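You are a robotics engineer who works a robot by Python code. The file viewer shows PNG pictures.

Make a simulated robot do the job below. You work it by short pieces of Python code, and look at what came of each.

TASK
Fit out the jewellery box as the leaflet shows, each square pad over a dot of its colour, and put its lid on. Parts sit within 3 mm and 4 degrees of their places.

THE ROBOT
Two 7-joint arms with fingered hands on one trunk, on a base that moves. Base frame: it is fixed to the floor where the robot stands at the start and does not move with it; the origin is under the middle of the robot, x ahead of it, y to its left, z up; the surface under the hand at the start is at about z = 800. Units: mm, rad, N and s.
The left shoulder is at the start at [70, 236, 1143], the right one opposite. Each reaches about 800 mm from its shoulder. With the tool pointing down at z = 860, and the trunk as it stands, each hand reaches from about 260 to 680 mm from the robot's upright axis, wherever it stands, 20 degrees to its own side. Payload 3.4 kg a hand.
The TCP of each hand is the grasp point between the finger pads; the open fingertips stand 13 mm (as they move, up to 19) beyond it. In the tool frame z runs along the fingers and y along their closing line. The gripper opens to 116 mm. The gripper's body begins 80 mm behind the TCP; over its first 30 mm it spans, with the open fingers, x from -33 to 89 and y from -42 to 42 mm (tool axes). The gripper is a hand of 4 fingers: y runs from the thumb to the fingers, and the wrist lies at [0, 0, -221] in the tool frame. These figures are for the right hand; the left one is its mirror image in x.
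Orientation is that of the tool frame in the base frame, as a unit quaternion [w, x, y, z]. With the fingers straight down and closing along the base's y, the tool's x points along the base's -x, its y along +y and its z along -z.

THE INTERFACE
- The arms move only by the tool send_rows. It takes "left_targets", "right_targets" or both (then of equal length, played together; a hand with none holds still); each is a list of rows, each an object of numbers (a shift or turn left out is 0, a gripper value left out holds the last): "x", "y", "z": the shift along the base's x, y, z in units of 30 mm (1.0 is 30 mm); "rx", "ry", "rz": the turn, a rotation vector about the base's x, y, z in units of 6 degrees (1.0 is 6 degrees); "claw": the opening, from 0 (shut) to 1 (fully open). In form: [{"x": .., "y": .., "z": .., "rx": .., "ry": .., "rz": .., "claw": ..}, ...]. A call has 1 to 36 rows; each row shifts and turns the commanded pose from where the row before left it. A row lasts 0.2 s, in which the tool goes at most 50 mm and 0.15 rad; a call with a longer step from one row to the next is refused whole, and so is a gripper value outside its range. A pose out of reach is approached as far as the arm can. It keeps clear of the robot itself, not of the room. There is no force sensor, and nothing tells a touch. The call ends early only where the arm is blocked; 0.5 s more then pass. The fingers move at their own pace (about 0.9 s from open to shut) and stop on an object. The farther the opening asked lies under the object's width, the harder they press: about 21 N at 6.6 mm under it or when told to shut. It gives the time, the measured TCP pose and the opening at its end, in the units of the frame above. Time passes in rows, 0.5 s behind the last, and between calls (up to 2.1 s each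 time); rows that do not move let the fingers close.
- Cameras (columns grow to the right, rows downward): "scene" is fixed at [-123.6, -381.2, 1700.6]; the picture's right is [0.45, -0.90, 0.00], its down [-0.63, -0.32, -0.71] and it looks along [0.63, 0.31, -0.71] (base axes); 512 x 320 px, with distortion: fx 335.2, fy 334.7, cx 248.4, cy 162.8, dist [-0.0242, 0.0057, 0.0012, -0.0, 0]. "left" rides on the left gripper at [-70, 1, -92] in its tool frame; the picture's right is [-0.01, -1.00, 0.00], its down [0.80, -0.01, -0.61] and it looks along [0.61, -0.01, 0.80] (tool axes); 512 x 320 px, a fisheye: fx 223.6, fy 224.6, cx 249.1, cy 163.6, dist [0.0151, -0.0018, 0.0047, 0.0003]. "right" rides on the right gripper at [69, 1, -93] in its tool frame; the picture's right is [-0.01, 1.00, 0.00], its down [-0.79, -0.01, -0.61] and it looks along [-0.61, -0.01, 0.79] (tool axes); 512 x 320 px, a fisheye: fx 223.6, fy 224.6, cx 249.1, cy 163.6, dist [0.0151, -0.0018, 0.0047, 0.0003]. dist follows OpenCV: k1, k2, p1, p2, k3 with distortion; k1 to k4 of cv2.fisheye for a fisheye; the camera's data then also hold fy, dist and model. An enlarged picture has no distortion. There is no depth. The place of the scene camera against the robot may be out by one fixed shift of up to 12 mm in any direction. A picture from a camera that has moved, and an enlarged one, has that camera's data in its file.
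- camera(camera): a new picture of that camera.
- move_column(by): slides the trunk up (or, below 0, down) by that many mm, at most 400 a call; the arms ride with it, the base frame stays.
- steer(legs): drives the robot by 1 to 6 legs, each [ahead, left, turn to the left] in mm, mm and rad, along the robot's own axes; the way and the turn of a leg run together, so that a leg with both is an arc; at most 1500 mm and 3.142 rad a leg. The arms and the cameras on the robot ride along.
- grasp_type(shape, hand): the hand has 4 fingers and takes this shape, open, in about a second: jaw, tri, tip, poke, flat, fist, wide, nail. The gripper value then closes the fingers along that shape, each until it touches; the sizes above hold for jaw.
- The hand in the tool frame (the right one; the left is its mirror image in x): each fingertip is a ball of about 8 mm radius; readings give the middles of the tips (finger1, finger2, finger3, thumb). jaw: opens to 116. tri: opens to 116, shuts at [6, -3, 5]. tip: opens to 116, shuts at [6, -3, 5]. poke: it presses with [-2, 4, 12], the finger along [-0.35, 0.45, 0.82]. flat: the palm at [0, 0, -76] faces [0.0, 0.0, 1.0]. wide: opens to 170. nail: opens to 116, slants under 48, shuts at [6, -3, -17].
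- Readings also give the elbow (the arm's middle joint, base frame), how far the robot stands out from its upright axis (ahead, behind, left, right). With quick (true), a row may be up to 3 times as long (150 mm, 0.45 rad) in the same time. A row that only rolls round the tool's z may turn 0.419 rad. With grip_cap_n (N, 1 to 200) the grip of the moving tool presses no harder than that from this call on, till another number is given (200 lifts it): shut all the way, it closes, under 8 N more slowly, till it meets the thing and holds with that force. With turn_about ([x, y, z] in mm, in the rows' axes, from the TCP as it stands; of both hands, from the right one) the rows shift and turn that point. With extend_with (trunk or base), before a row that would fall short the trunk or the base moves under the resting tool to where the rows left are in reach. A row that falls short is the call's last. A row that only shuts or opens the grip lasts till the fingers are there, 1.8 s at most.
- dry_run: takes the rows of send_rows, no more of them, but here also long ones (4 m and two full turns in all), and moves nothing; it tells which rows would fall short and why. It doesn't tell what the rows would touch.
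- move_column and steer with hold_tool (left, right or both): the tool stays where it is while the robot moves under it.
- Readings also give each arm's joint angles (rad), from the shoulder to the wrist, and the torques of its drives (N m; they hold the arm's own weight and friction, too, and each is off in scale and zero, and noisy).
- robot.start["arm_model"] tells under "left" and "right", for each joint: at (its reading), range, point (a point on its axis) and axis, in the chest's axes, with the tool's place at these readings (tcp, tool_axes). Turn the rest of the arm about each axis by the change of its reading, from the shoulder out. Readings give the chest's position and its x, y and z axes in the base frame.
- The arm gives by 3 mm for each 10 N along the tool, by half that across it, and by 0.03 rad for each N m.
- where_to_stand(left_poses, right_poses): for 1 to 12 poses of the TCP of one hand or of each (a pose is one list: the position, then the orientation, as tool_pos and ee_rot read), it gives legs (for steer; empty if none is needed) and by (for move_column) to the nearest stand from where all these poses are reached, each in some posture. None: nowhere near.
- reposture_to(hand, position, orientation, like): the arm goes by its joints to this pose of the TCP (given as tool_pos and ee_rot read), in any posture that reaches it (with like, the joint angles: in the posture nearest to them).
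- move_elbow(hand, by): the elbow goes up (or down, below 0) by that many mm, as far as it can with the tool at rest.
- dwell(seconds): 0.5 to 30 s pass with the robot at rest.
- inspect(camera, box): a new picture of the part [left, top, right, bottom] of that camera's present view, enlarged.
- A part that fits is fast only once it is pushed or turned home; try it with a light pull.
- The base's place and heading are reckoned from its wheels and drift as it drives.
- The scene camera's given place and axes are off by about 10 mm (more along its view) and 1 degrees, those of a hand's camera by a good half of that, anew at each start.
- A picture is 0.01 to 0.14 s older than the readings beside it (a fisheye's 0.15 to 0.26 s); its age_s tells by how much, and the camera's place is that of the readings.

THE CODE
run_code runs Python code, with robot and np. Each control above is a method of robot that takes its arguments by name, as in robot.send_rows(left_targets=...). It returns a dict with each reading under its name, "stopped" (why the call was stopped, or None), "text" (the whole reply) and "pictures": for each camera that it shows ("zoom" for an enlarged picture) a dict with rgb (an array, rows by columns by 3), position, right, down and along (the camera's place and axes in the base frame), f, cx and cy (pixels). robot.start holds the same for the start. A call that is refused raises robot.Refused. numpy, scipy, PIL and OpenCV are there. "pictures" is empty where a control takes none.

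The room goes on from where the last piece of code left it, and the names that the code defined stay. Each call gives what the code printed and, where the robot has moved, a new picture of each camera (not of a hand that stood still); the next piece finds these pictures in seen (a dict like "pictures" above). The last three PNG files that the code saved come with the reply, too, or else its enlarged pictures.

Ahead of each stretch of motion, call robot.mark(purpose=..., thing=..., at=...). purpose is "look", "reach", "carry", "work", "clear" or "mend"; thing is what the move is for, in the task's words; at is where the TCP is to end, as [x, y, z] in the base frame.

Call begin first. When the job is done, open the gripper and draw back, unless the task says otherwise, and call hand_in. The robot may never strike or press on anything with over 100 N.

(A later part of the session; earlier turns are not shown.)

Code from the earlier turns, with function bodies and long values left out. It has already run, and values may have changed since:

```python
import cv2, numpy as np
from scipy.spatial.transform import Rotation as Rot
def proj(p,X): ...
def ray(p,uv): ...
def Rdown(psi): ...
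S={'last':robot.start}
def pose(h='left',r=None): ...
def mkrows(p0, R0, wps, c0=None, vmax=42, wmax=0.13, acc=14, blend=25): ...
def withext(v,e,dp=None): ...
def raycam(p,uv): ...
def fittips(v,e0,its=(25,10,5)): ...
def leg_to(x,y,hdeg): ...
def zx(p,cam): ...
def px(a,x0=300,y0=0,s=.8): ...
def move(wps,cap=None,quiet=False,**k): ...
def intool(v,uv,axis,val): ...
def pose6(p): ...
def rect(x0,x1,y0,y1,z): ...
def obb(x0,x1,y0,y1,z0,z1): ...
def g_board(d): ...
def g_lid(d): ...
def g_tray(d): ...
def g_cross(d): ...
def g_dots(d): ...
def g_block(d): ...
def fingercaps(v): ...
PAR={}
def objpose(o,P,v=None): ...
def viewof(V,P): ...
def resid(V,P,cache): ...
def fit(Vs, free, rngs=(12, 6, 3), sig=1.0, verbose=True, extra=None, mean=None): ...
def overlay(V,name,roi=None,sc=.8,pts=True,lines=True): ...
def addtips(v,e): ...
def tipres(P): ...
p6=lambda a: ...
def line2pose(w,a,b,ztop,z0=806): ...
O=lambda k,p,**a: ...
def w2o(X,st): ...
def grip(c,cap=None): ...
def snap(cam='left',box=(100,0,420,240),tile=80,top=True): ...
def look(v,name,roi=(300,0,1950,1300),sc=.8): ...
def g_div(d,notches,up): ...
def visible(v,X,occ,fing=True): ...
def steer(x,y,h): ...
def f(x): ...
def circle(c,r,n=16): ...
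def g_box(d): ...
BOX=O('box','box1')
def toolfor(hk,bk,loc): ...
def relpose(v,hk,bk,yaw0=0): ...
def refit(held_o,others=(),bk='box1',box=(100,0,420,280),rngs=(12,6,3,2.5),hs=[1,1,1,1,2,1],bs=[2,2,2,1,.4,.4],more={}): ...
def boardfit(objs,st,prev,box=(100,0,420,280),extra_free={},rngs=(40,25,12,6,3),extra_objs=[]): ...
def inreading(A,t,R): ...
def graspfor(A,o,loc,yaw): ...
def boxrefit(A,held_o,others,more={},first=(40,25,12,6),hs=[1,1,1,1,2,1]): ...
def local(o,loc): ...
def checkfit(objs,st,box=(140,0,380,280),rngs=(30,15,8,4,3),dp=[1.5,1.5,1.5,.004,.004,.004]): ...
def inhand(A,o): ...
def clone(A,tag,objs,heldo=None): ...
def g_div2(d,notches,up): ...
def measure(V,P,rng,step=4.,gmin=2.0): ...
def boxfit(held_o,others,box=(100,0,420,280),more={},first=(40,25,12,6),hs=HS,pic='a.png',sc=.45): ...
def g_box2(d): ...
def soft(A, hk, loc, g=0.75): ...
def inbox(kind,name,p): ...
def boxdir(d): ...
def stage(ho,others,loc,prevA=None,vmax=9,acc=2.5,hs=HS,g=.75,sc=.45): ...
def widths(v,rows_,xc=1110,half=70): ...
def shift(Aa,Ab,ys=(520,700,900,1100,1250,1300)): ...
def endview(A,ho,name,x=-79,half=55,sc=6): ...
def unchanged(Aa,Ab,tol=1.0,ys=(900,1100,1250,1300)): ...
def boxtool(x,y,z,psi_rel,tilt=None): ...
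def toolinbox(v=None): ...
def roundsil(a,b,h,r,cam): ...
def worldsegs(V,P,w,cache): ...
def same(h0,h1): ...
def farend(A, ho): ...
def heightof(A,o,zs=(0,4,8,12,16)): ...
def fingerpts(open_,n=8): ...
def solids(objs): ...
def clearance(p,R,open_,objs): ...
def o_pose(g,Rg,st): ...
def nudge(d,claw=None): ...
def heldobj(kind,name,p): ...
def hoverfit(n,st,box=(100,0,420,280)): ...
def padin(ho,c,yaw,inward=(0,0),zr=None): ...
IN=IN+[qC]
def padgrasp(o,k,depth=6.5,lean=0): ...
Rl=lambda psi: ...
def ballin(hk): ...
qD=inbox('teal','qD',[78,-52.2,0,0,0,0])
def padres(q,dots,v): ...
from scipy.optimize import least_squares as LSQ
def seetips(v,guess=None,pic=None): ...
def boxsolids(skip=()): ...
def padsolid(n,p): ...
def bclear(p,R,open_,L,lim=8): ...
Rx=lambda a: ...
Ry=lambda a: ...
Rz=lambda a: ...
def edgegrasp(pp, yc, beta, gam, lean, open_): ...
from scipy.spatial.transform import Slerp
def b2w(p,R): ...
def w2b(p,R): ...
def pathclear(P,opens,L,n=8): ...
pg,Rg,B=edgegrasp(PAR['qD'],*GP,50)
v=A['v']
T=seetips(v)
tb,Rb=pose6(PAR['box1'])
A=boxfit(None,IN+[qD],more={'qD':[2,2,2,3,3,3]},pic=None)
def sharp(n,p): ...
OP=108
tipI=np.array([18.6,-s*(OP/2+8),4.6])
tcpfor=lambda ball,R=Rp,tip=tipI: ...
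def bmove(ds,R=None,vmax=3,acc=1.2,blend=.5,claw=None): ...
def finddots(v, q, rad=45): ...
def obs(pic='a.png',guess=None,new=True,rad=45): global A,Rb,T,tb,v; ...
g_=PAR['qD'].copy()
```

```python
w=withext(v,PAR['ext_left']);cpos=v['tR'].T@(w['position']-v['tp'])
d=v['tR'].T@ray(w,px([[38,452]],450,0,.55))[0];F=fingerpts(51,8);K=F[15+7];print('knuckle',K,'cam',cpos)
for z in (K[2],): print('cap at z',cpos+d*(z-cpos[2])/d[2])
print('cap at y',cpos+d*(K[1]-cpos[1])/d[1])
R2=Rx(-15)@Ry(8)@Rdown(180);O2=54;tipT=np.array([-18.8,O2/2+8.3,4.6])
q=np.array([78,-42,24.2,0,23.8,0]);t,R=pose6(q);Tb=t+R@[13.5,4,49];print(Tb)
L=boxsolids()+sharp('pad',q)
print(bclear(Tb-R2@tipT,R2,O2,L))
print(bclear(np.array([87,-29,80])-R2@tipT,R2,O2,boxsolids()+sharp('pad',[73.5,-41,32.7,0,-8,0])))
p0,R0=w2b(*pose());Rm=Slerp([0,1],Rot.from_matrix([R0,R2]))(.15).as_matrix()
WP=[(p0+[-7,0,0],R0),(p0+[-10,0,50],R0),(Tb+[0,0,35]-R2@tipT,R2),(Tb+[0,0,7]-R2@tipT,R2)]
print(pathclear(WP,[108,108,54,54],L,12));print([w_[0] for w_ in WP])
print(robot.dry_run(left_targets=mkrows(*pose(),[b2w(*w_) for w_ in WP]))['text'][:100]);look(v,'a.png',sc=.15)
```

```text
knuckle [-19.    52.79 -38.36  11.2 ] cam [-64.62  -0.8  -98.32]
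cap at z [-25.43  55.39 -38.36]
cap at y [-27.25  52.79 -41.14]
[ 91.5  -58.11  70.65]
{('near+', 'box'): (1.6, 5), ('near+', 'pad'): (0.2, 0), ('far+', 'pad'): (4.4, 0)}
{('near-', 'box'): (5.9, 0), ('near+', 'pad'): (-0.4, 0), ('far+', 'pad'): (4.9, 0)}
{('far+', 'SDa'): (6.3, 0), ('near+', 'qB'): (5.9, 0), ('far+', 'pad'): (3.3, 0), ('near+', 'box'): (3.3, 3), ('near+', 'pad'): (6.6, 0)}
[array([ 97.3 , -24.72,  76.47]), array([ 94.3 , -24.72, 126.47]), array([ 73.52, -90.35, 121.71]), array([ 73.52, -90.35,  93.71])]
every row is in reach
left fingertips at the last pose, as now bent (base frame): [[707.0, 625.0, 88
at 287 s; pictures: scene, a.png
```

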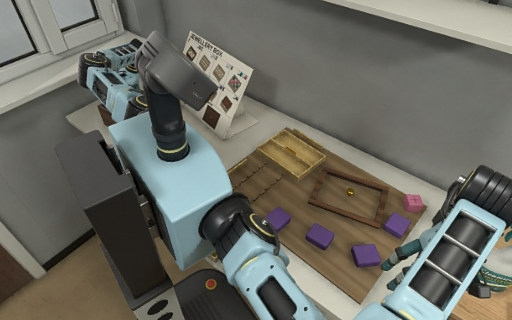

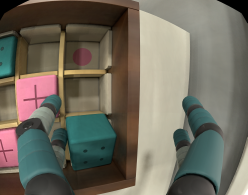

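```python
Tb=np.array([90,-57.5,70.9])
robot.mark(purpose='mend',thing='third teal pad',at=b2w(Tb-R2@tipT,R2)[0].tolist())
WP=[(p0+[-4,0,-2],R0,OP/116),(p0+[-9,0,2],R0,OP/116),(p0+[-11,0,56],R0,OP/116),(Tb+[-2,0,42]-R2@tipT,R2,54/116),(Tb+[-1,0,8]-R2@tipT,R2,54/116)]
move([(*b2w(*w_[:2]),w_[2]) for w_ in WP],vmax=20,acc=4,wmax=.13,blend=4,quiet=True)
def obs(pic='a.png',guess=None,new=True,rad=45,k=None):
    global A,v,T,tb,Rb,B
    if guess is not None: PAR['qD']=np.array(guess,float)
    if new: A=boxfit(None,IN+[dict(qD,occ=True)],pic=None)
    v=A['v'];tb,Rb=pose6(PAR['box1']);q0=PAR['qD'].copy()
    if rad:
        dots=finddots(v,q0,rad);PAR['qD']=LSQ(lambda q:np.r_[padres(q,dots,v),(q-q0)/[4,4,4,4,4,4]],q0,loss='soft_l1').x
    Aq=dict(v=v,objs=[dict(BOX,occ=True)]+[dict(o,occ=True) for o in IN]+[qD]);fit([Aq],{'qD':[3,3,3,4,4,4]},rngs=(20,14,8,5,3))
    A=dict(v=v,objs=[BOX]+IN+[qD]);fit([A],{'box1':[1,1,1,.5,.3,.3],'qD':[2,2,2,3,3,3]},rngs=(4,3),verbose=False);overlay(A,pic,roi=(450,200,1650,1400),sc=.65,lines=False)
    T=seetips(v);pb,Rb_=w2b(v['tp'],v['tR']);print('read',v['tips'].tolist());print('tips',np.round(T,1).tolist());B=T@Rb_.T+pb;print('balls',np.round(B,1).tolist(),'tcp',pb)
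    t,R=pose6(PAR['qD']);print('balls in pad',np.round((B-t)@R,1).tolist())
    print('pad corners y,z: inner bottom',(t+R@[0,22.7,0])[1:],'outer bottom',(t+R@[0,-22.7,0])[1:],'outer top',(t+R@[0,-22.7,41])[1:])
obs(guess=[78,-42,24.2,0,23.8,0],rad=0)
```

```text
rows 23 err [-3.25  0.86  2.35] [-0.26  0.1  -0.13]
 view n 460 med|r| 0.51 inl 0.88
  box1 [662.91 539.97 811.4   82.73  -0.09   0.02] +- [0.05 0.07 0.05 0.02 0.05 0.03]
 view n 36 med|r| 0.22 inl 1.00
  qD [ 83.11 -42.36  28.34   0.32  22.84  -3.45] +- [0.51 0.14 0.47 0.23 0.29 0.44]
read [[-19.6, 35.1, 3.3], [19.0, 34.7, 4.1], [18.8, -35.0, 4.9], [-19.0, -34.7, 3.4]]
tips [[-18.7, 35.0, 4.6], [18.7, 35.1, 4.6], [18.7, -35.0, 4.6], [-18.6, -35.3, 4.6]]
balls [[87.7, -55.9, 81.7], [50.7, -54.3, 86.8], [50.5, -122.1, 104.9], [87.5, -123.7, 99.8]] tcp [ 69.76 -87.79  97.69]
balls in pad [[7.6, 7.8, 53.8], [-28.9, 12.5, 60.1], [-28.3, -43.1, 102.9], [8.2, -47.8, 96.6]]
pad corners y,z: inner bottom [-21.47  37.4 ] outer bottom [-63.34  19.92] outer top [-79.18  57.65]
at 292 s; pictures: scene, left, a.png
```

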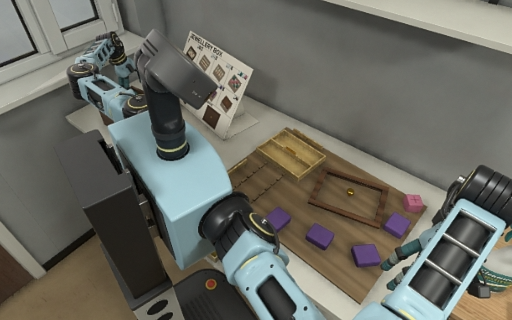

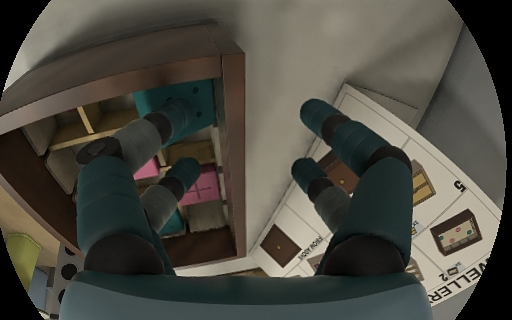

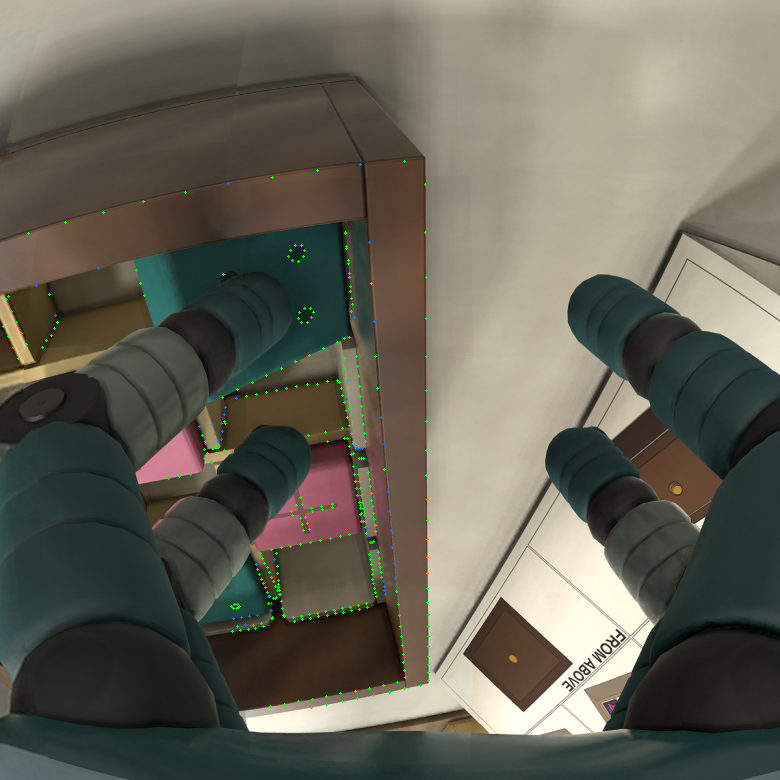

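```python
PAR['qD']=np.array([78.3,-42,24.3,0,23.5,0.]);A=dict(v=v,objs=[BOX]+IN+[qD])
fit([A],{'box1':[2,2,2,.5,.3,.3],'qD':[.5,2,2,.7,3,1.5]},rngs=(12,8,5,3));overlay(A,'a.png',roi=(450,280,1250,1320),sc=1.1)
pb,Rb_=w2b(v['tp'],v['tR']);print(T@Rb_.T+pb)
```

```text
view n 507 med|r| 0.59 inl 0.82
  box1 [662.89 539.99 811.42  82.73  -0.04   0.08] +- [0.05 0.07 0.05 0.02 0.05 0.03]
  qD [ 78.65 -41.09  24.47  -0.1   24.94  -0.15] +- [0.35 0.13 0.33 0.22 0.27 0.37]
[[  87.54  -55.89   81.81]
 [  50.55  -54.27   86.93]
 [  50.4  -122.07  105.02]
 [  87.34 -123.72   99.91]]
at 292 s; pictures: a.png
```

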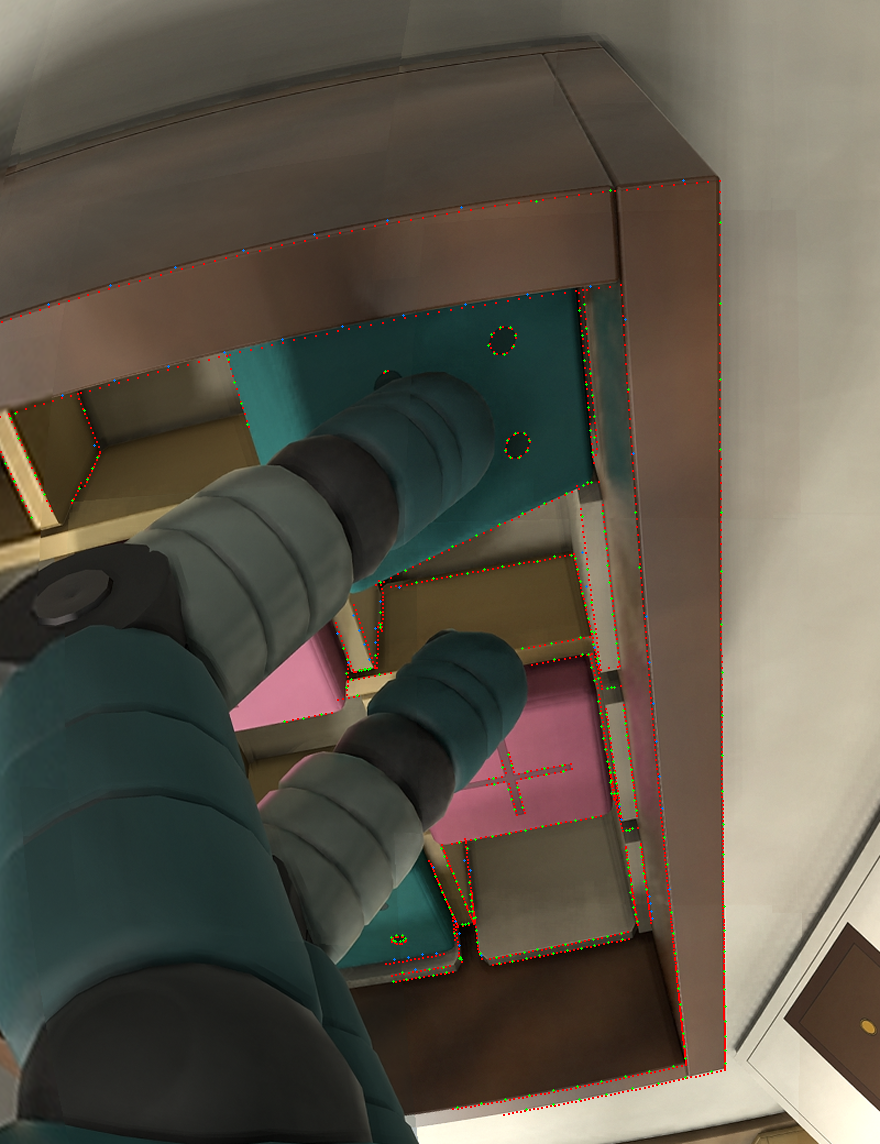

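```python
def arc(th,yt0=9,th0=25,yE=13.4):
    yt=yt0-8*np.radians(th0-th);piv,yp=((-28.9,30),yE) if th>0 else ((-24,30),yE+4.9)
    c,s=np.cos(np.radians(th)),np.sin(np.radians(th));a,b=yt-yp,49
    return np.array([piv[0]+a*c-b*s,piv[1]+a*s+b*c])
B0=(T@Rb_.T+pb)[0];PRE=2.4
W=[[90,*(arc(25)+[0,3])],[90,*(arc(25)-[0,PRE])]]+[[90,*(arc(th)-[0,PRE])] for th in (19,12,6,0,-4,-8)]
print(np.round(W,1))
bmove([np.array(w_)-B0 for w_ in W],vmax=4,acc=1.5,blend=.8)
def onEP(P):
    t,R=pose6(P['qD']);z=[max(((np.array([x,y,30.])-t)@R)[2] for y in (-28.9,-24)) for x in (62,94)]
    return np.array(z)/.2
def obs2(guess,pic='a.png',new=True,pri=[4,4,3,4,6,2],rngs=(40,25,14,8,5,3),con=True):
    global A,v,T,B,pb,Rb_
    PAR['qD']=np.array(guess,float)
    if new: A=boxfit(None,IN+[dict(qD,occ=True)],pic=None)
    v=A['v'];Aq=dict(v=v,objs=[dict(BOX,occ=True)]+[dict(o,occ=True) for o in IN]+[qD]);fit([Aq],{'qD':pri},rngs=rngs,extra=onEP if con else None)
    A=dict(v=v,objs=[BOX]+IN+[qD]);overlay(A,pic,roi=(450,230,1350,1230),sc=.9)
    T=seetips(v);pb,Rb_=w2b(v['tp'],v['tR']);print('read',v['tips'].tolist());print('tips',np.round(T,1).tolist());B=T@Rb_.T+pb;print('balls',np.round(B,1).tolist(),'tcp',pb)
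    t,R=pose6(PAR['qD']);print('balls in pad',np.round((B-t)@R,1).tolist())
obs2([78.5,-42.1,32.5,0,-8,0])
```

```text
[[ 90.  -53.6  75.5]
 [ 90.  -53.6  70.1]
 [ 90.  -49.8  72.2]
 [ 90.  -45.2  74.2]
 [ 90.  -41.   75.6]
 [ 90.  -36.8  76.6]
 [ 90.  -33.9  77.4]
 [ 90.  -31.   78.1]]
rows 11 err [ 2.42 -0.2   5.55] [ 0.43  0.21 -0.04]
 view n 527 med|r| 0.57 inl 0.90
  box1 [664.22 539.86 814.48  82.75  -0.35  -0.01] +- [0.04 0.06 0.04 0.02 0.05 0.03]
 view n 13 med|r| 0.06 inl 0.92
  qD [ 79.24 -39.6   31.17   3.59  -4.29   0.22] +- [0.32 0.76 0.37 0.68 1.11 0.52]
read [[-19.6, 35.1, 3.3], [19.0, 34.7, 4.1], [18.8, -35.0, 4.9], [-19.0, -34.7, 3.4]]
tips [[-18.9, 39.0, 4.6], [18.7, 35.2, 4.6], [18.7, -35.1, 4.6], [-18.6, -35.3, 4.6]]
balls [[90.5, -28.5, 79.5], [53.3, -30.8, 85.5], [53.0, -98.8, 102.9], [90.0, -100.4, 98.0]] tcp [ 72.3  -64.45  96.11]
balls in pad [[11.8, 6.7, 49.0], [-25.5, 6.3, 54.8], [-30.2, -62.7, 67.1], [6.6, -66.2, 62.0]]
at 295 s; pictures: scene, left, a.png
```

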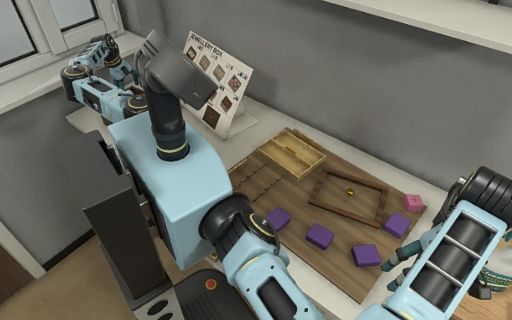

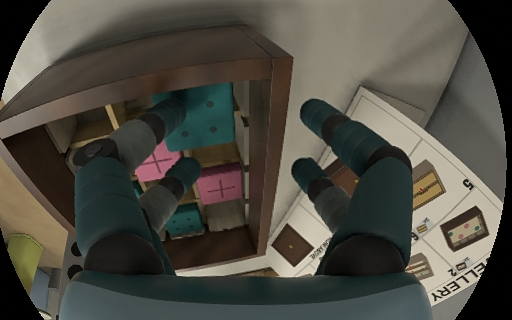

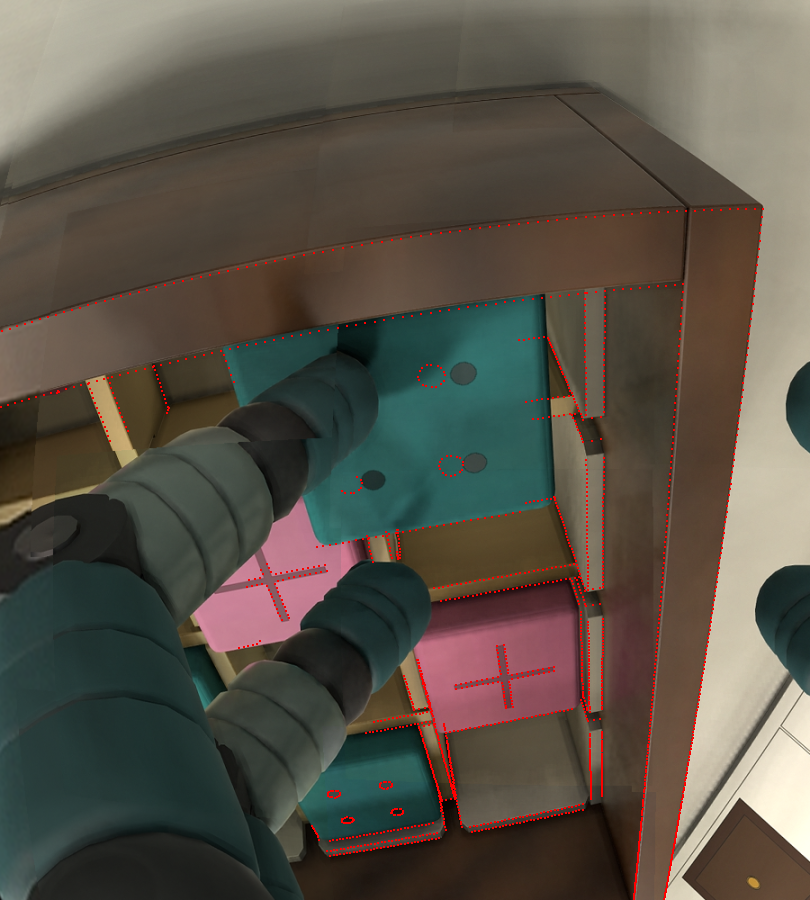

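```python
A=boxfit(None,IN+[dict(qD,occ=True)],pic=None);v=A['v'];look(v,'b.png',roi=(650,480,1150,900),sc=1.8)
T=seetips(v);print(T)
```

```text
view n 524 med|r| 0.54 inl 0.93
  box1 [664.22 539.78 814.43  82.72  -0.32  -0.01] +- [0.03 0.06 0.04 0.02 0.05 0.02]
[[-18.82  39.01   4.6 ]
 [ 18.68  35.15   4.6 ]
 [ 18.7  -35.06   4.6 ]
 [-18.63 -35.25   4.61]]
at 295 s; pictures: b.png
```

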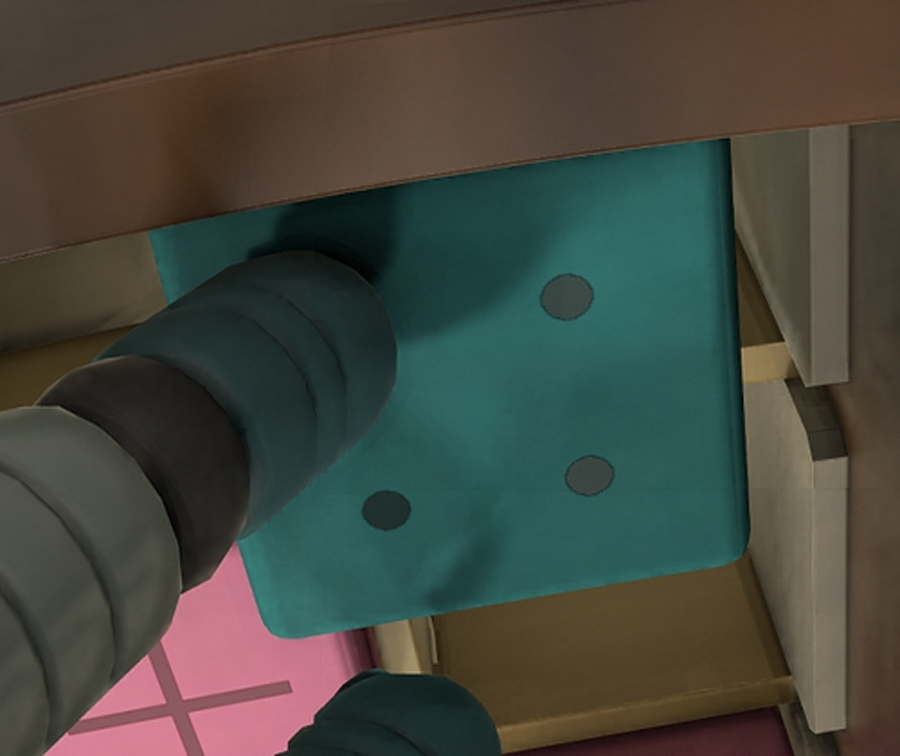

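```python
def dotfit(pix,idx,q0):
    tb,Rb=pose6(PAR['box1']);D=np.array([[8.74*a,8.74*b,41] for a,b in idx])
    def f(q):
        t,R=pose6(q);return np.r_[(proj(v,(D@R.T+t)@Rb.T+tb)-pix).ravel(),onEP({'qD':q}),(q-q0)/[5,5,5,5,8,3]]
    r=LSQ(f,q0);print(r.x,r.fun[:2*len(idx)+2]);return r.x
q=dotfit(px([[567,297],[589.5,475.5],[386.5,510]],650,480,1.8),[(1,-1),(-1,-1),(-1,1)],np.array([78.5,-41,32,0,-6,0.]))
obs2(q,new=False,rngs=(8,5,3))
```

```text
[ 78.35 -41.66  30.28   0.69  -0.89   0.03] [-0.05  0.08  0.1  -0.   -0.05 -0.09 -0.04  0.02]
 view n 43 med|r| 0.36 inl 1.00
  qD [ 78.52 -41.48  30.19   0.61  -0.65  -0.15] +- [0.22 0.27 0.16 0.22 0.41 0.27]
read [[-19.6, 35.1, 3.3], [19.0, 34.7, 4.1], [18.8, -35.0, 4.9], [-19.0, -34.7, 3.4]]
tips [[-18.8, 39.0, 4.6], [18.7, 35.2, 4.6], [18.7, -35.1, 4.6], [-18.6, -35.3, 4.6]]
balls [[90.6, -28.4, 79.6], [53.4, -30.7, 85.5], [53.1, -98.7, 103.0], [90.1, -100.3, 98.1]] tcp [ 72.42 -64.35  96.2 ]
balls in pad [[12.3, 12.4, 49.5], [-24.8, 10.4, 55.5], [-25.8, -57.8, 72.2], [11.1, -59.7, 67.2]]
at 295 s; pictures: a.png
```

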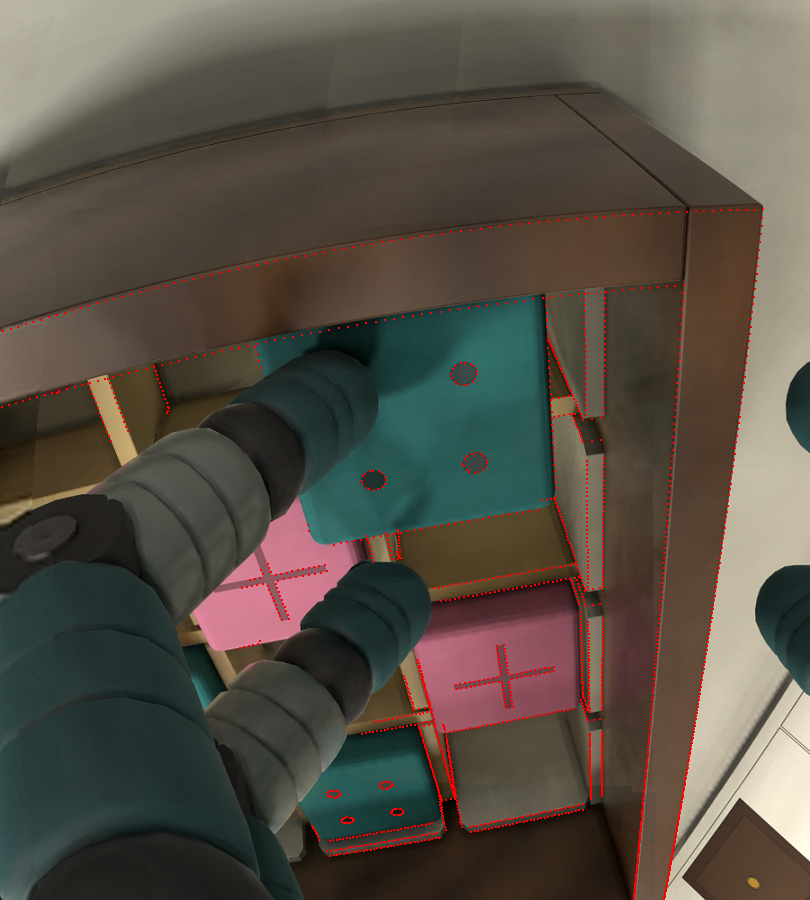

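```python
bmove([[0,2.8,-.3],[-5.5,3.1,-.3]],vmax=2.5,acc=1,blend=.4)
robot.dwell(seconds=.5) if 0 else None
A=boxfit(None,IN+[dict(qD,occ=True)],pic=None);v=A['v']
obs2([74.5,-41.5,31,0.5,-3,0],new=False,rngs=(30,20,12,8,5,3))
```

```text
rows 5 err [-1.03  2.86 -3.  ] [0.25 0.06 0.02]
 view n 568 med|r| 0.54 inl 0.91
  box1 [664.7  540.5  812.18  82.79  -0.41  -0.1 ] +- [0.03 0.05 0.04 0.02 0.05 0.02]
 view n 44 med|r| 0.35 inl 1.00
  qD [ 77.52 -41.33  29.86   0.59   0.47  -0.18] +- [0.21 0.25 0.14 0.21 0.4  0.26]
read [[-19.0, 34.3, 5.0], [19.0, 34.7, 4.1], [18.8, -35.0, 4.9], [-19.0, -34.7, 3.4]]
tips [[-18.9, 34.3, 4.6], [18.6, 35.2, 4.6], [18.7, -35.1, 4.6], [-18.6, -35.3, 4.6]]
balls [[87.1, -28.4, 79.7], [50.0, -26.0, 84.4], [49.6, -94.1, 101.6], [86.6, -95.7, 96.8]] tcp [ 68.91 -59.72  94.97]
balls in pad [[9.9, 13.3, 49.7], [-27.2, 16.0, 54.5], [-28.3, -51.9, 72.3], [8.7, -53.9, 67.3]]
at 297 s; pictures: scene, left, a.png
```

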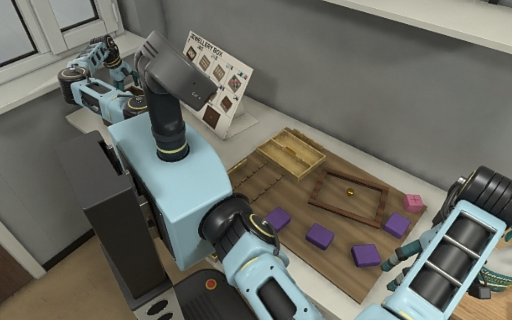

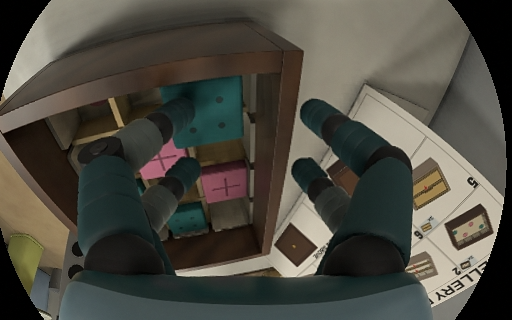

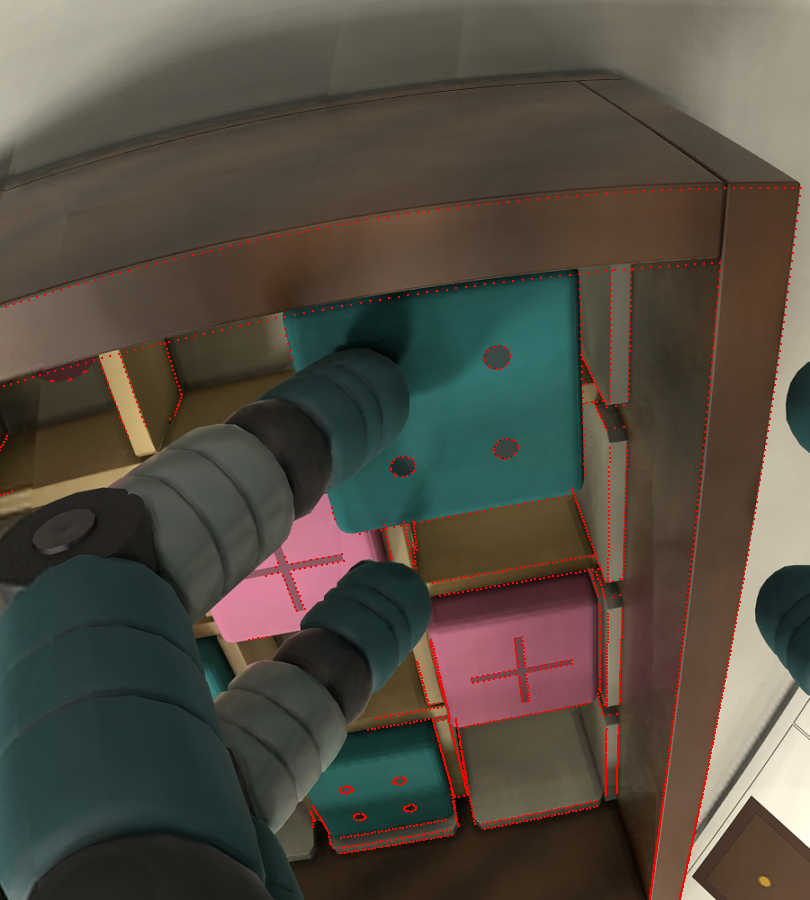

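```python
obs2(PAR['qD'].copy(),new=True,rngs=(20,12,8,5,3))
print(S['last']['text'])
```

```text
view n 558 med|r| 0.52 inl 0.92
  box1 [664.7  540.52 812.19  82.79  -0.41  -0.09] +- [0.03 0.05 0.04 0.02 0.05 0.02]
 view n 44 med|r| 0.36 inl 1.00
  qD [ 77.5  -41.33  29.86   0.58   0.48  -0.19] +- [0.21 0.25 0.14 0.21 0.4  0.26]
read [[-19.0, 34.3, 5.0], [19.0, 34.7, 4.1], [18.8, -35.0, 4.9], [-19.0, -34.7, 3.4]]
tips [[-18.9, 34.2, 4.6], [18.6, 35.2, 4.6], [18.7, -35.1, 4.6], [-18.6, -35.3, 4.6]]
balls [[87.1, -28.4, 79.7], [50.0, -26.0, 84.4], [49.6, -94.1, 101.6], [86.5, -95.7, 96.8]] tcp [ 68.88 -59.72  94.98]
balls in pad [[9.9, 13.3, 49.7], [-27.2, 16.0, 54.5], [-28.2, -51.9, 72.3], [8.7, -53.9, 67.3]]
clock: 296.5
left_tool_pos: [731.9, 601.3, 907.7]
left_ee_rot: [0.034, -0.646, 0.75, -0.139]
left_grip_width: 53.6
left_shape: jaw
left_fingertips: [[-19.0, 34.3, 5.0], [19.0, 34.7, 4.1], [18.8, -35.0, 4.9], [-19.0, -34.7, 3.4]]
left_joint angles: [1.531, 2.039, -1.632, 1.117, -1.253, 1.363, -0.653]
left_joint torques: [-1.69, 0.0, 2.9, 0.63, 0.56, 0.6, 0.11]
left_elbow: [425.4, 475.8, 1144.8]
right_tool_pos: [289.2, -531.5, 1132.4]
right_ee_rot: [0.001, -0.25, 0.968, 0.001]
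right_grip_width: 115.8
right_shape: jaw
right_fingertips: [[19.2, 65.6, 5.5], [-19.3, 66.1, 4.4], [-18.2, -65.9, 5.0], [19.5, -66.4, 5.1]]
right_joint angles: [0.757, 2.004, -0.309, 1.871, -1.1, 1.92, 0.764]
right_joint torques: [4.6, 8.81, 8.19, -1.88, 0.04, 0.02, -0.02]
right_elbow: [28.4, -424.9, 1239.4]
left joints allow a turn about the tool's z of: [2.269, -3.84]
trunk travel left (down, up): [-649.0, 291.0]
robot x, y, heading: [227.8, 18.3, -0.458]
stands out: [375.0, 263.0, 841.0, 555.0]
chest position: [229.4, 21.4, 1139.4]
chest axes: [[0.8966, -0.4428, 0.0001], [0.4428, 0.8966, 0.0004], [-0.0003, -0.0003, 1.0]]
at 297 s; pictures: a.png
```

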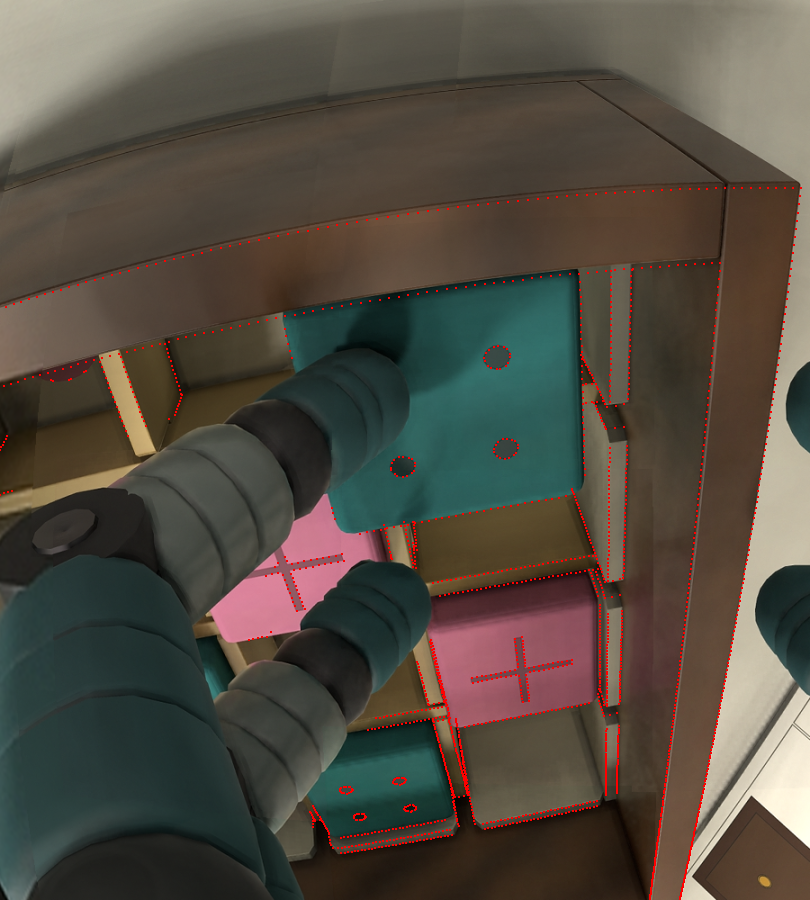

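```python
bmove([[.8,0,-1.2],[1.2,2.2,-1.5]],vmax=2,acc=1,blend=.3)
S['last']=robot.dwell(seconds=.5)
obs2([77.6,-41.3,31.2,.6,-4,0],rngs=(30,20,12,8,5,3))
```

```text
rows 3 err [-0.27 -1.87  1.6 ] [0. 0. 0.]
 view n 550 med|r| 0.57 inl 0.86
  box1 [664.61 539.94 811.65  82.79  -0.54  -0.09] +- [0.03 0.06 0.04 0.02 0.06 0.02]
 view n 43 med|r| 0.42 inl 0.93
  qD [ 77.3  -41.61  32.32   0.68  -7.45   0.2 ] +- [0.24 0.3  0.21 0.25 0.46 0.26]
read [[-19.7, 34.8, 3.5], [19.0, 34.7, 4.1], [18.8, -35.0, 4.9], [-19.0, -34.7, 3.4]]
tips [[-18.7, 36.9, 4.6], [18.6, 35.1, 4.6], [18.7, -35.1, 4.6], [-18.6, -35.3, 4.6]]
balls [[86.9, -23.2, 79.6], [49.9, -23.5, 84.9], [49.5, -91.6, 101.9], [86.5, -93.2, 97.1]] tcp [ 68.83 -57.21  95.41]
balls in pad [[9.7, 12.0, 49.3], [-27.3, 11.5, 54.4], [-28.6, -58.3, 62.4], [8.3, -59.7, 57.5]]
at 298 s; pictures: scene, a.png
```

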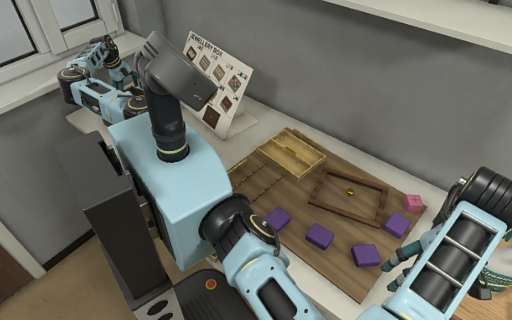

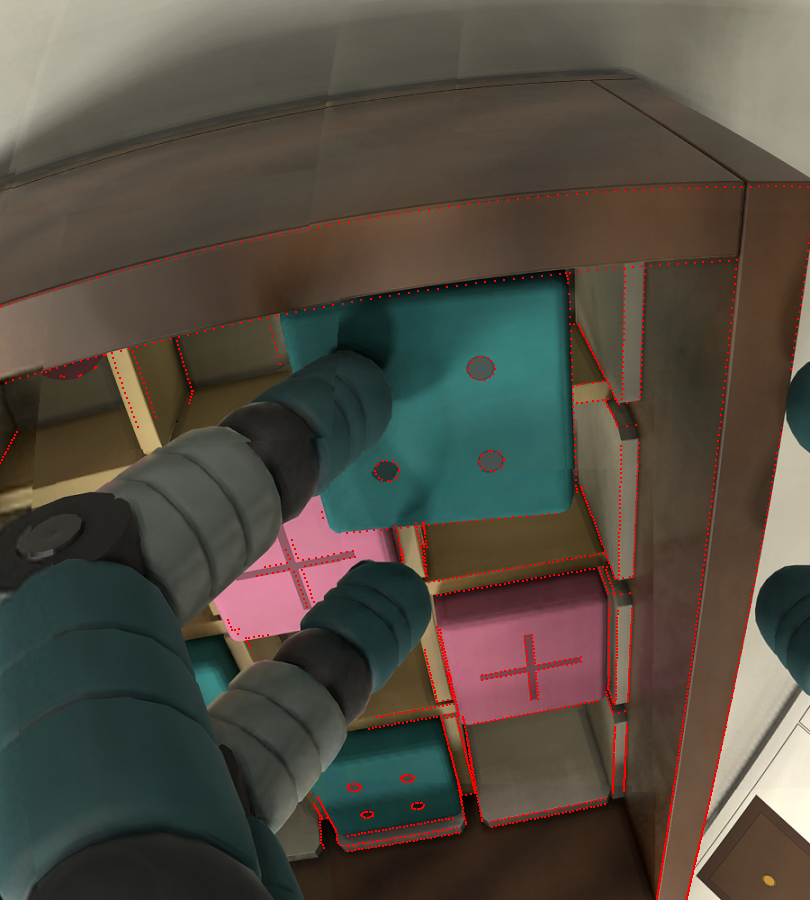

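```python
bmove([[-5.5,0,-.5]],vmax=2,acc=1,blend=.3)
obs2([73.3,-41.5,32.3,.6,-7.5,0],rngs=(40,30,20,12,8,5,3))
```

```text
rows 4 err [ 0.59 -0.74  0.1 ] [ 0.15 -0.17  0.03]
 view n 585 med|r| 0.55 inl 0.92
  box1 [664.2  538.48 812.09  82.91  -0.39  -0.14] +- [0.03 0.05 0.04 0.02 0.05 0.02]
 view n 46 med|r| 0.33 inl 0.98
  qD [ 76.2  -41.12  30.05   0.55  -0.19  -0.03] +- [0.19 0.24 0.13 0.19 0.37 0.24]
read [[-18.6, 33.8, 4.0], [19.0, 34.7, 4.1], [18.8, -35.0, 4.9], [-19.0, -34.7, 3.4]]
tips [[-18.7, 34.1, 4.6], [18.6, 35.2, 4.6], [18.7, -35.1, 4.6], [-18.6, -35.3, 4.6]]
balls [[82.3, -26.8, 79.4], [45.4, -24.3, 83.9], [44.7, -92.3, 101.3], [81.7, -94.0, 96.6]] tcp [ 64.13 -57.99  94.67]
balls in pad [[6.2, 14.1, 49.4], [-30.7, 16.9, 53.9], [-31.9, -51.2, 71.1], [5.1, -53.2, 66.3]]
at 300 s; pictures: scene, left, a.png
```

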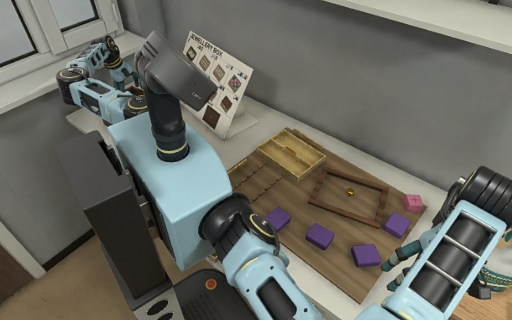

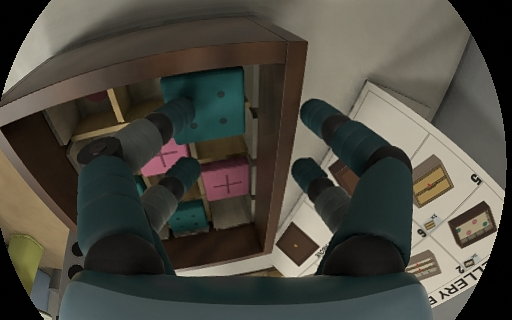

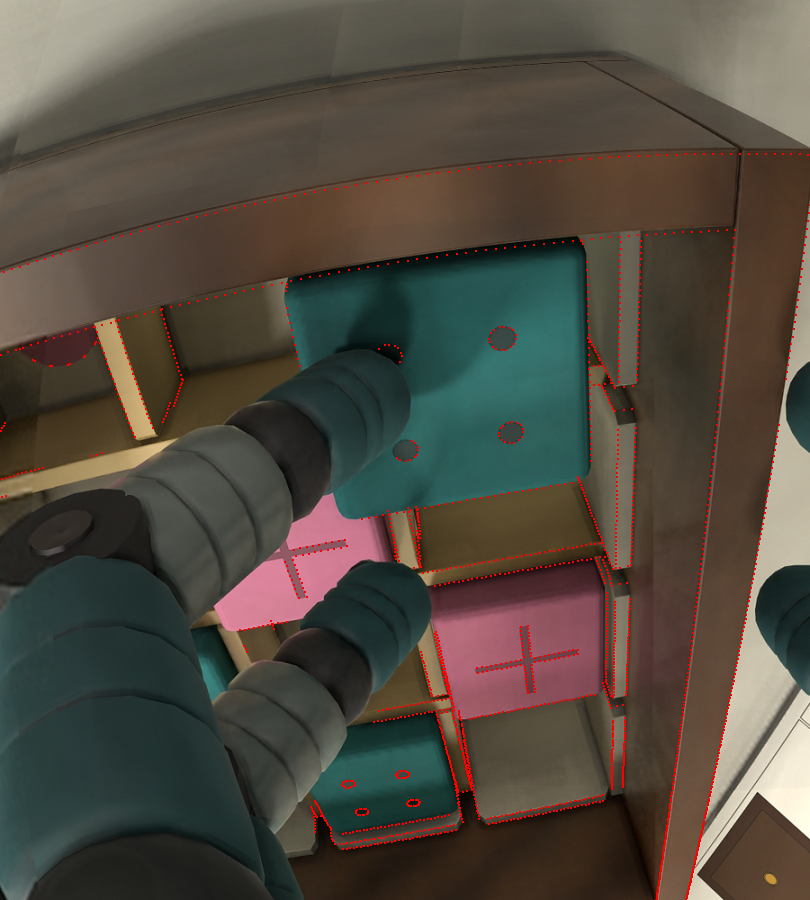

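```python
bmove([[0,0,-1.8],[-4,0,-2.2]],vmax=2,acc=1,blend=.3)
obs2([74,-41.2,30.5,.6,-1.5,0],rngs=(40,30,20,12,8,5,3))
```

```text
rows 4 err [-0.81  1.57  1.4 ] [ 0.22  0.3  -0.24]
 view n 586 med|r| 0.56 inl 0.92
  box1 [663.69 539.54 811.5   82.65  -0.19  -0.05] +- [0.03 0.05 0.04 0.02 0.05 0.02]
 view n 51 med|r| 0.29 inl 1.00
  qD [ 75.48 -40.99  30.09   0.57  -0.25  -0.06] +- [0.18 0.22 0.12 0.19 0.33 0.24]
read [[-19.5, 33.9, 5.5], [19.0, 34.7, 4.1], [18.8, -35.0, 4.9], [-19.0, -34.7, 3.4]]
tips [[-18.9, 34.0, 4.6], [18.6, 35.2, 4.6], [18.7, -35.1, 4.6], [-18.6, -35.3, 4.6]]
balls [[79.1, -25.9, 79.7], [41.9, -23.3, 84.0], [41.3, -91.4, 101.2], [78.3, -93.1, 96.7]] tcp [ 60.7  -57.03  94.76]
balls in pad [[3.8, 14.8, 49.7], [-33.3, 17.8, 54.0], [-34.6, -50.4, 70.9], [2.4, -52.4, 66.4]]
at 301 s; pictures: scene, left, a.png
```

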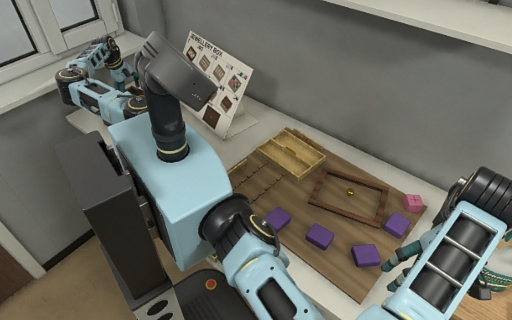

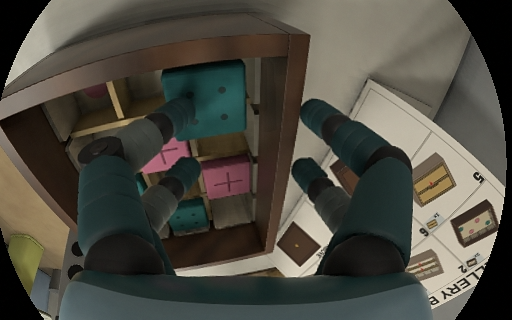

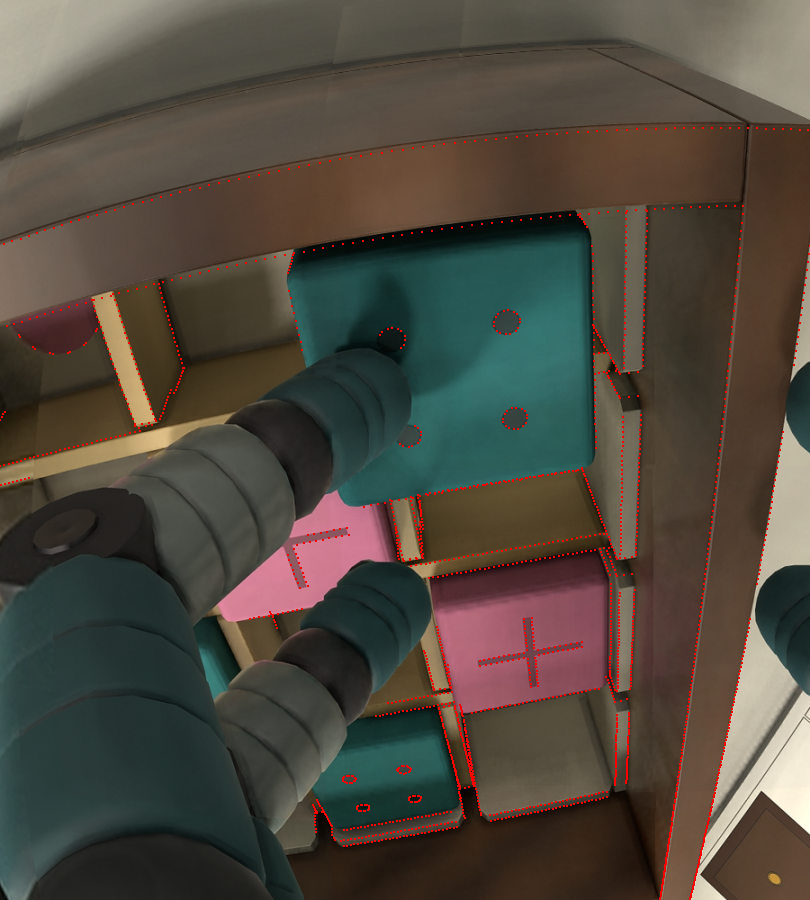

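```python
def ygrasp(pp,xc,nu,gam,lean,open_):
    # wall side = -y of the pad; near pair pinches; nu: normal over the pad's horizontal at the sharp edge
    t,R=pose6(pp);Rl=Rx(-gam)@Ry(lean)@Rdown(180)
    Bw=np.array([xc,-22.7-8*np.cos(np.radians(nu)),41+8*np.sin(np.radians(nu))])
    return t+R@(Bw-Rl@np.array([-18.7,-(open_/2+8.1),4.6])),R@Rl,t+R@Bw
def gopen(nu,gam): return (45.4+8+8*np.cos(np.radians(nu)))/np.cos(np.radians(gam))-16.2
def Fpose(th,l,x=78.3):
    s,c=np.sin(np.radians(-th)),np.cos(np.radians(th));slack=46.6-45.4*c-l*s
    yi=-28.9-l*s-slack/2;zi=30-l*c
    return np.array([x,yi-22.7*c,zi+22.7*s,0,th,0]),slack,zi+45.4*s
q=PAR['qD'].copy();q[2]=30;q[4:]=0
for xc,nu,gam,lean in [(-1,45,21,8),(-1,40,24,10),(-2,42,22,9),(-2,48,18,6)]:
    o_=gopen(nu,gam);p,R,Bw=ygrasp(q,xc,nu,gam,lean,54);print('\n',xc,nu,gam,lean,'open',round(o_,1),Bw,bclear(p,R,54,boxsolids()+sharp('pad',q),6))
    for th,l in [(-12,4),(-15,4),(-18,5)]:
        pp,sl,zo=Fpose(th,l);p,R,Bw=ygrasp(pp,xc,nu,gam,lean,o_)
        print('  F',th,'slack %.1f zo %.1f'%(sl,zo),Bw,bclear(p,R,[o_,o_-6],boxsolids(),6),'| open',bclear(p,R,o_+9,boxsolids(),2))
```

```text
-1 45 21 8 open 47.1 [ 74.76 -69.35  76.66] {('near-', 'box'): (1.2, 2), ('far-', 'box'): (3.2, 1), ('near-', 'pad'): (-0.1, 0)}
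  F -12 slack 1.4 zo 35.5 [ 77.3  -70.65  82.34] {('near-', 'box'): (0.8, 0), ('far+', 'qB'): (4.7, 0)} | open {('near-', 'box'): (-2.9, 0), ('far-', 'box'): (0.5, 0), ('far+', 'qB'): (0.7, 0)}
  F -15 slack 1.7 zo 37.9 [ 77.3  -68.03  84.42] {('near-', 'box'): (3.5, 0), ('far+', 'qB'): (4.1, 0)} | open {('near-', 'box'): (-0.1, 0), ('far+', 'qB'): (-0.3, 0)}
  F -18 slack 1.9 zo 39.3 [ 77.3  -65.52  85.4 ] {('near-', 'box'): (6.0, 0), ('far+', 'qB'): (2.4, 0)} | open {('far+', 'qB'): (-2.4, 0)}

 -1 40 24 10 open 49.0 [ 74.77 -69.82  76.14] {('near-', 'box'): (1.2, 2), ('far-', 'box'): (3.8, 1), ('far+', 'qB'): (4.4, 0), ('near-', 'pad'): (-0.1, 0), ('near+', 'pad'): (4.5, 0)}
  F -12 slack 1.4 zo 35.5 [ 77.3  -71.22  81.93] {('near-', 'box'): (0.3, 0), ('near+', 'box'): (4.9, 17), ('far+', 'qB'): (1.5, 0)} | open {('near-', 'box'): (-3.4, 0), ('far-', 'box'): (1.3, 0), ('far+', 'qB'): (-2.9, 0)}
  F -15 slack 1.7 zo 37.9 [ 77.3  -68.62  84.04] {('near-', 'box'): (2.9, 0), ('near+', 'box'): (4.4, 18), ('far+', 'qB'): (0.8, 0)} | open {('near-', 'box'): (-0.6, 0), ('far+', 'qB'): (-3.9, 0)}
  F -18 slack 1.9 zo 39.3 [ 77.3  -66.13  85.05] {('near-', 'box'): (5.4, 0), ('near+', 'box'): (3.6, 19), ('near+', 'LDa'): (5.2, 0), ('far+', 'qB'): (-0.9, 0)} | open {('far+', 'qB'): (-5.9, 0)}

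 -2 42 22 9 open 47.8 [ 73.77 -69.65  76.35] {('near-', 'box'): (1.1, 2), ('far-', 'box'): (3.3, 1), ('near-', 'pad'): (-0.1, 0), ('near+', 'pad'): (5.7, 0)}
  F -12 slack 1.4 zo 35.5 [ 76.3 -71.   82.1] {('near-', 'box'): (0.5, 0), ('far+', 'qB'): (3.7, 0)} | open {('near-', 'box'): (-3.2, 0), ('far-', 'box'): (0.8, 0), ('far+', 'qB'): (-0.5, 0)}
  F -15 slack 1.7 zo 37.9 [ 76.3  -68.39  84.2 ] {('near-', 'box'): (3.1, 0), ('far+', 'qB'): (3.0, 0)} | open {('near-', 'box'): (-0.4, 0), ('far+', 'qB'): (-1.5, 0)}
  F -18 slack 1.9 zo 39.3 [ 76.3  -65.89  85.2 ] {('near-', 'box'): (5.6, 0), ('far+', 'qB'): (1.3, 0)} | open {('far+', 'qB'): (-3.5, 0)}

 -2 48 18 6 open 45.6 [ 73.76 -69.06  76.95] {('near-', 'box'): (1.1, 3), ('far-', 'box'): (2.4, 2), ('near-', 'pad'): (-0.1, 0)}
  F -12 slack 1.4 zo 35.5 [ 76.3  -70.3   82.56] {('near-', 'box'): (1.2, 0), ('far-', 'box'): (5.8, 0)} | open {('near-', 'box'): (-2.7, 0), ('far-', 'box'): (-0.4, 0)}
  F -15 slack 1.7 zo 37.9 [ 76.3  -67.66  84.62] {('near-', 'box'): (3.8, 0)} | open {('near-', 'box'): (0.1, 0)}
  F -18 slack 1.9 zo 39.3 [ 76.3  -65.15  85.58] {('far+', 'qB'): (5.0, 0)} | open {('far+', 'qB'): (0.6, 0)}
at 301 s; pictures: none, as the robot has not moved
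```

```python
GP=(-1,45,21,9);O3=53
pg,Rg,Bw=ygrasp(q,*GP,O3)
p0,R0=w2b(*pose())
WP=[(p0+[0,0,9],R0),(pg+[0,3,27],Rg),(pg+[0,2,9],Rg)]
print(pg,pathclear([(p0+[0,0,3],R0)]+WP,[54,54,O3,O3],boxsolids()+sharp('pad',q),12))
robot.mark(purpose='mend',thing='third teal pad',at=b2w(pg,Rg)[0].tolist())
move([(*b2w(*w_),54/116) for w_ in WP],vmax=9,acc=3,blend=2.5,quiet=True)
obs2(q,rngs=(40,30,20,12,8,5,3));print('want',Bw)
```

```text
[ 56.67 -34.55  71.23] {('near-', 'box'): (4.1, 0), ('near+', 'pad'): (3.5, 0), ('far-', 'box'): (6.8, 0), ('near-', 'pad'): (7.1, 0)}
rows 8 err [-5.85  0.06 -1.58] [-0.88  0.39  0.66]
 view n 505 med|r| 0.76 inl 0.79
  box1 [670.83 541.29 814.73  81.07  -0.75  -0.53] +- [0.03 0.07 0.05 0.02 0.05 0.02]
 view n 22 med|r| 1.02 inl 0.68
  qD [ 74.31 -40.36  30.66   5.86  -2.65  -0.21] +- [0.23 0.14 0.18 0.35 0.33 0.35]
read [[-19.1, 41.4, 3.8], [19.0, 34.7, 4.1], [18.8, -35.0, 4.9], [-19.0, -34.7, 3.4]]
tips [[-18.5, 42.1, 4.6], [18.6, 35.2, 4.6], [18.7, -35.1, 4.6], [-18.6, -35.3, 4.6]]
balls [[69.7, 18.6, 53.0], [33.5, 12.3, 61.7], [37.2, -53.5, 85.8], [74.0, -53.9, 79.5]] tcp [ 54.48 -19.13  74.82]
balls in pad [[1.5, 58.1, 25.0], [-35.1, 55.1, 33.7], [-38.1, -11.8, 54.8], [-1.5, -15.7, 48.2]]
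want [ 74.76 -69.35  76.66]
at 304 s; pictures: scene, left, a.png
```

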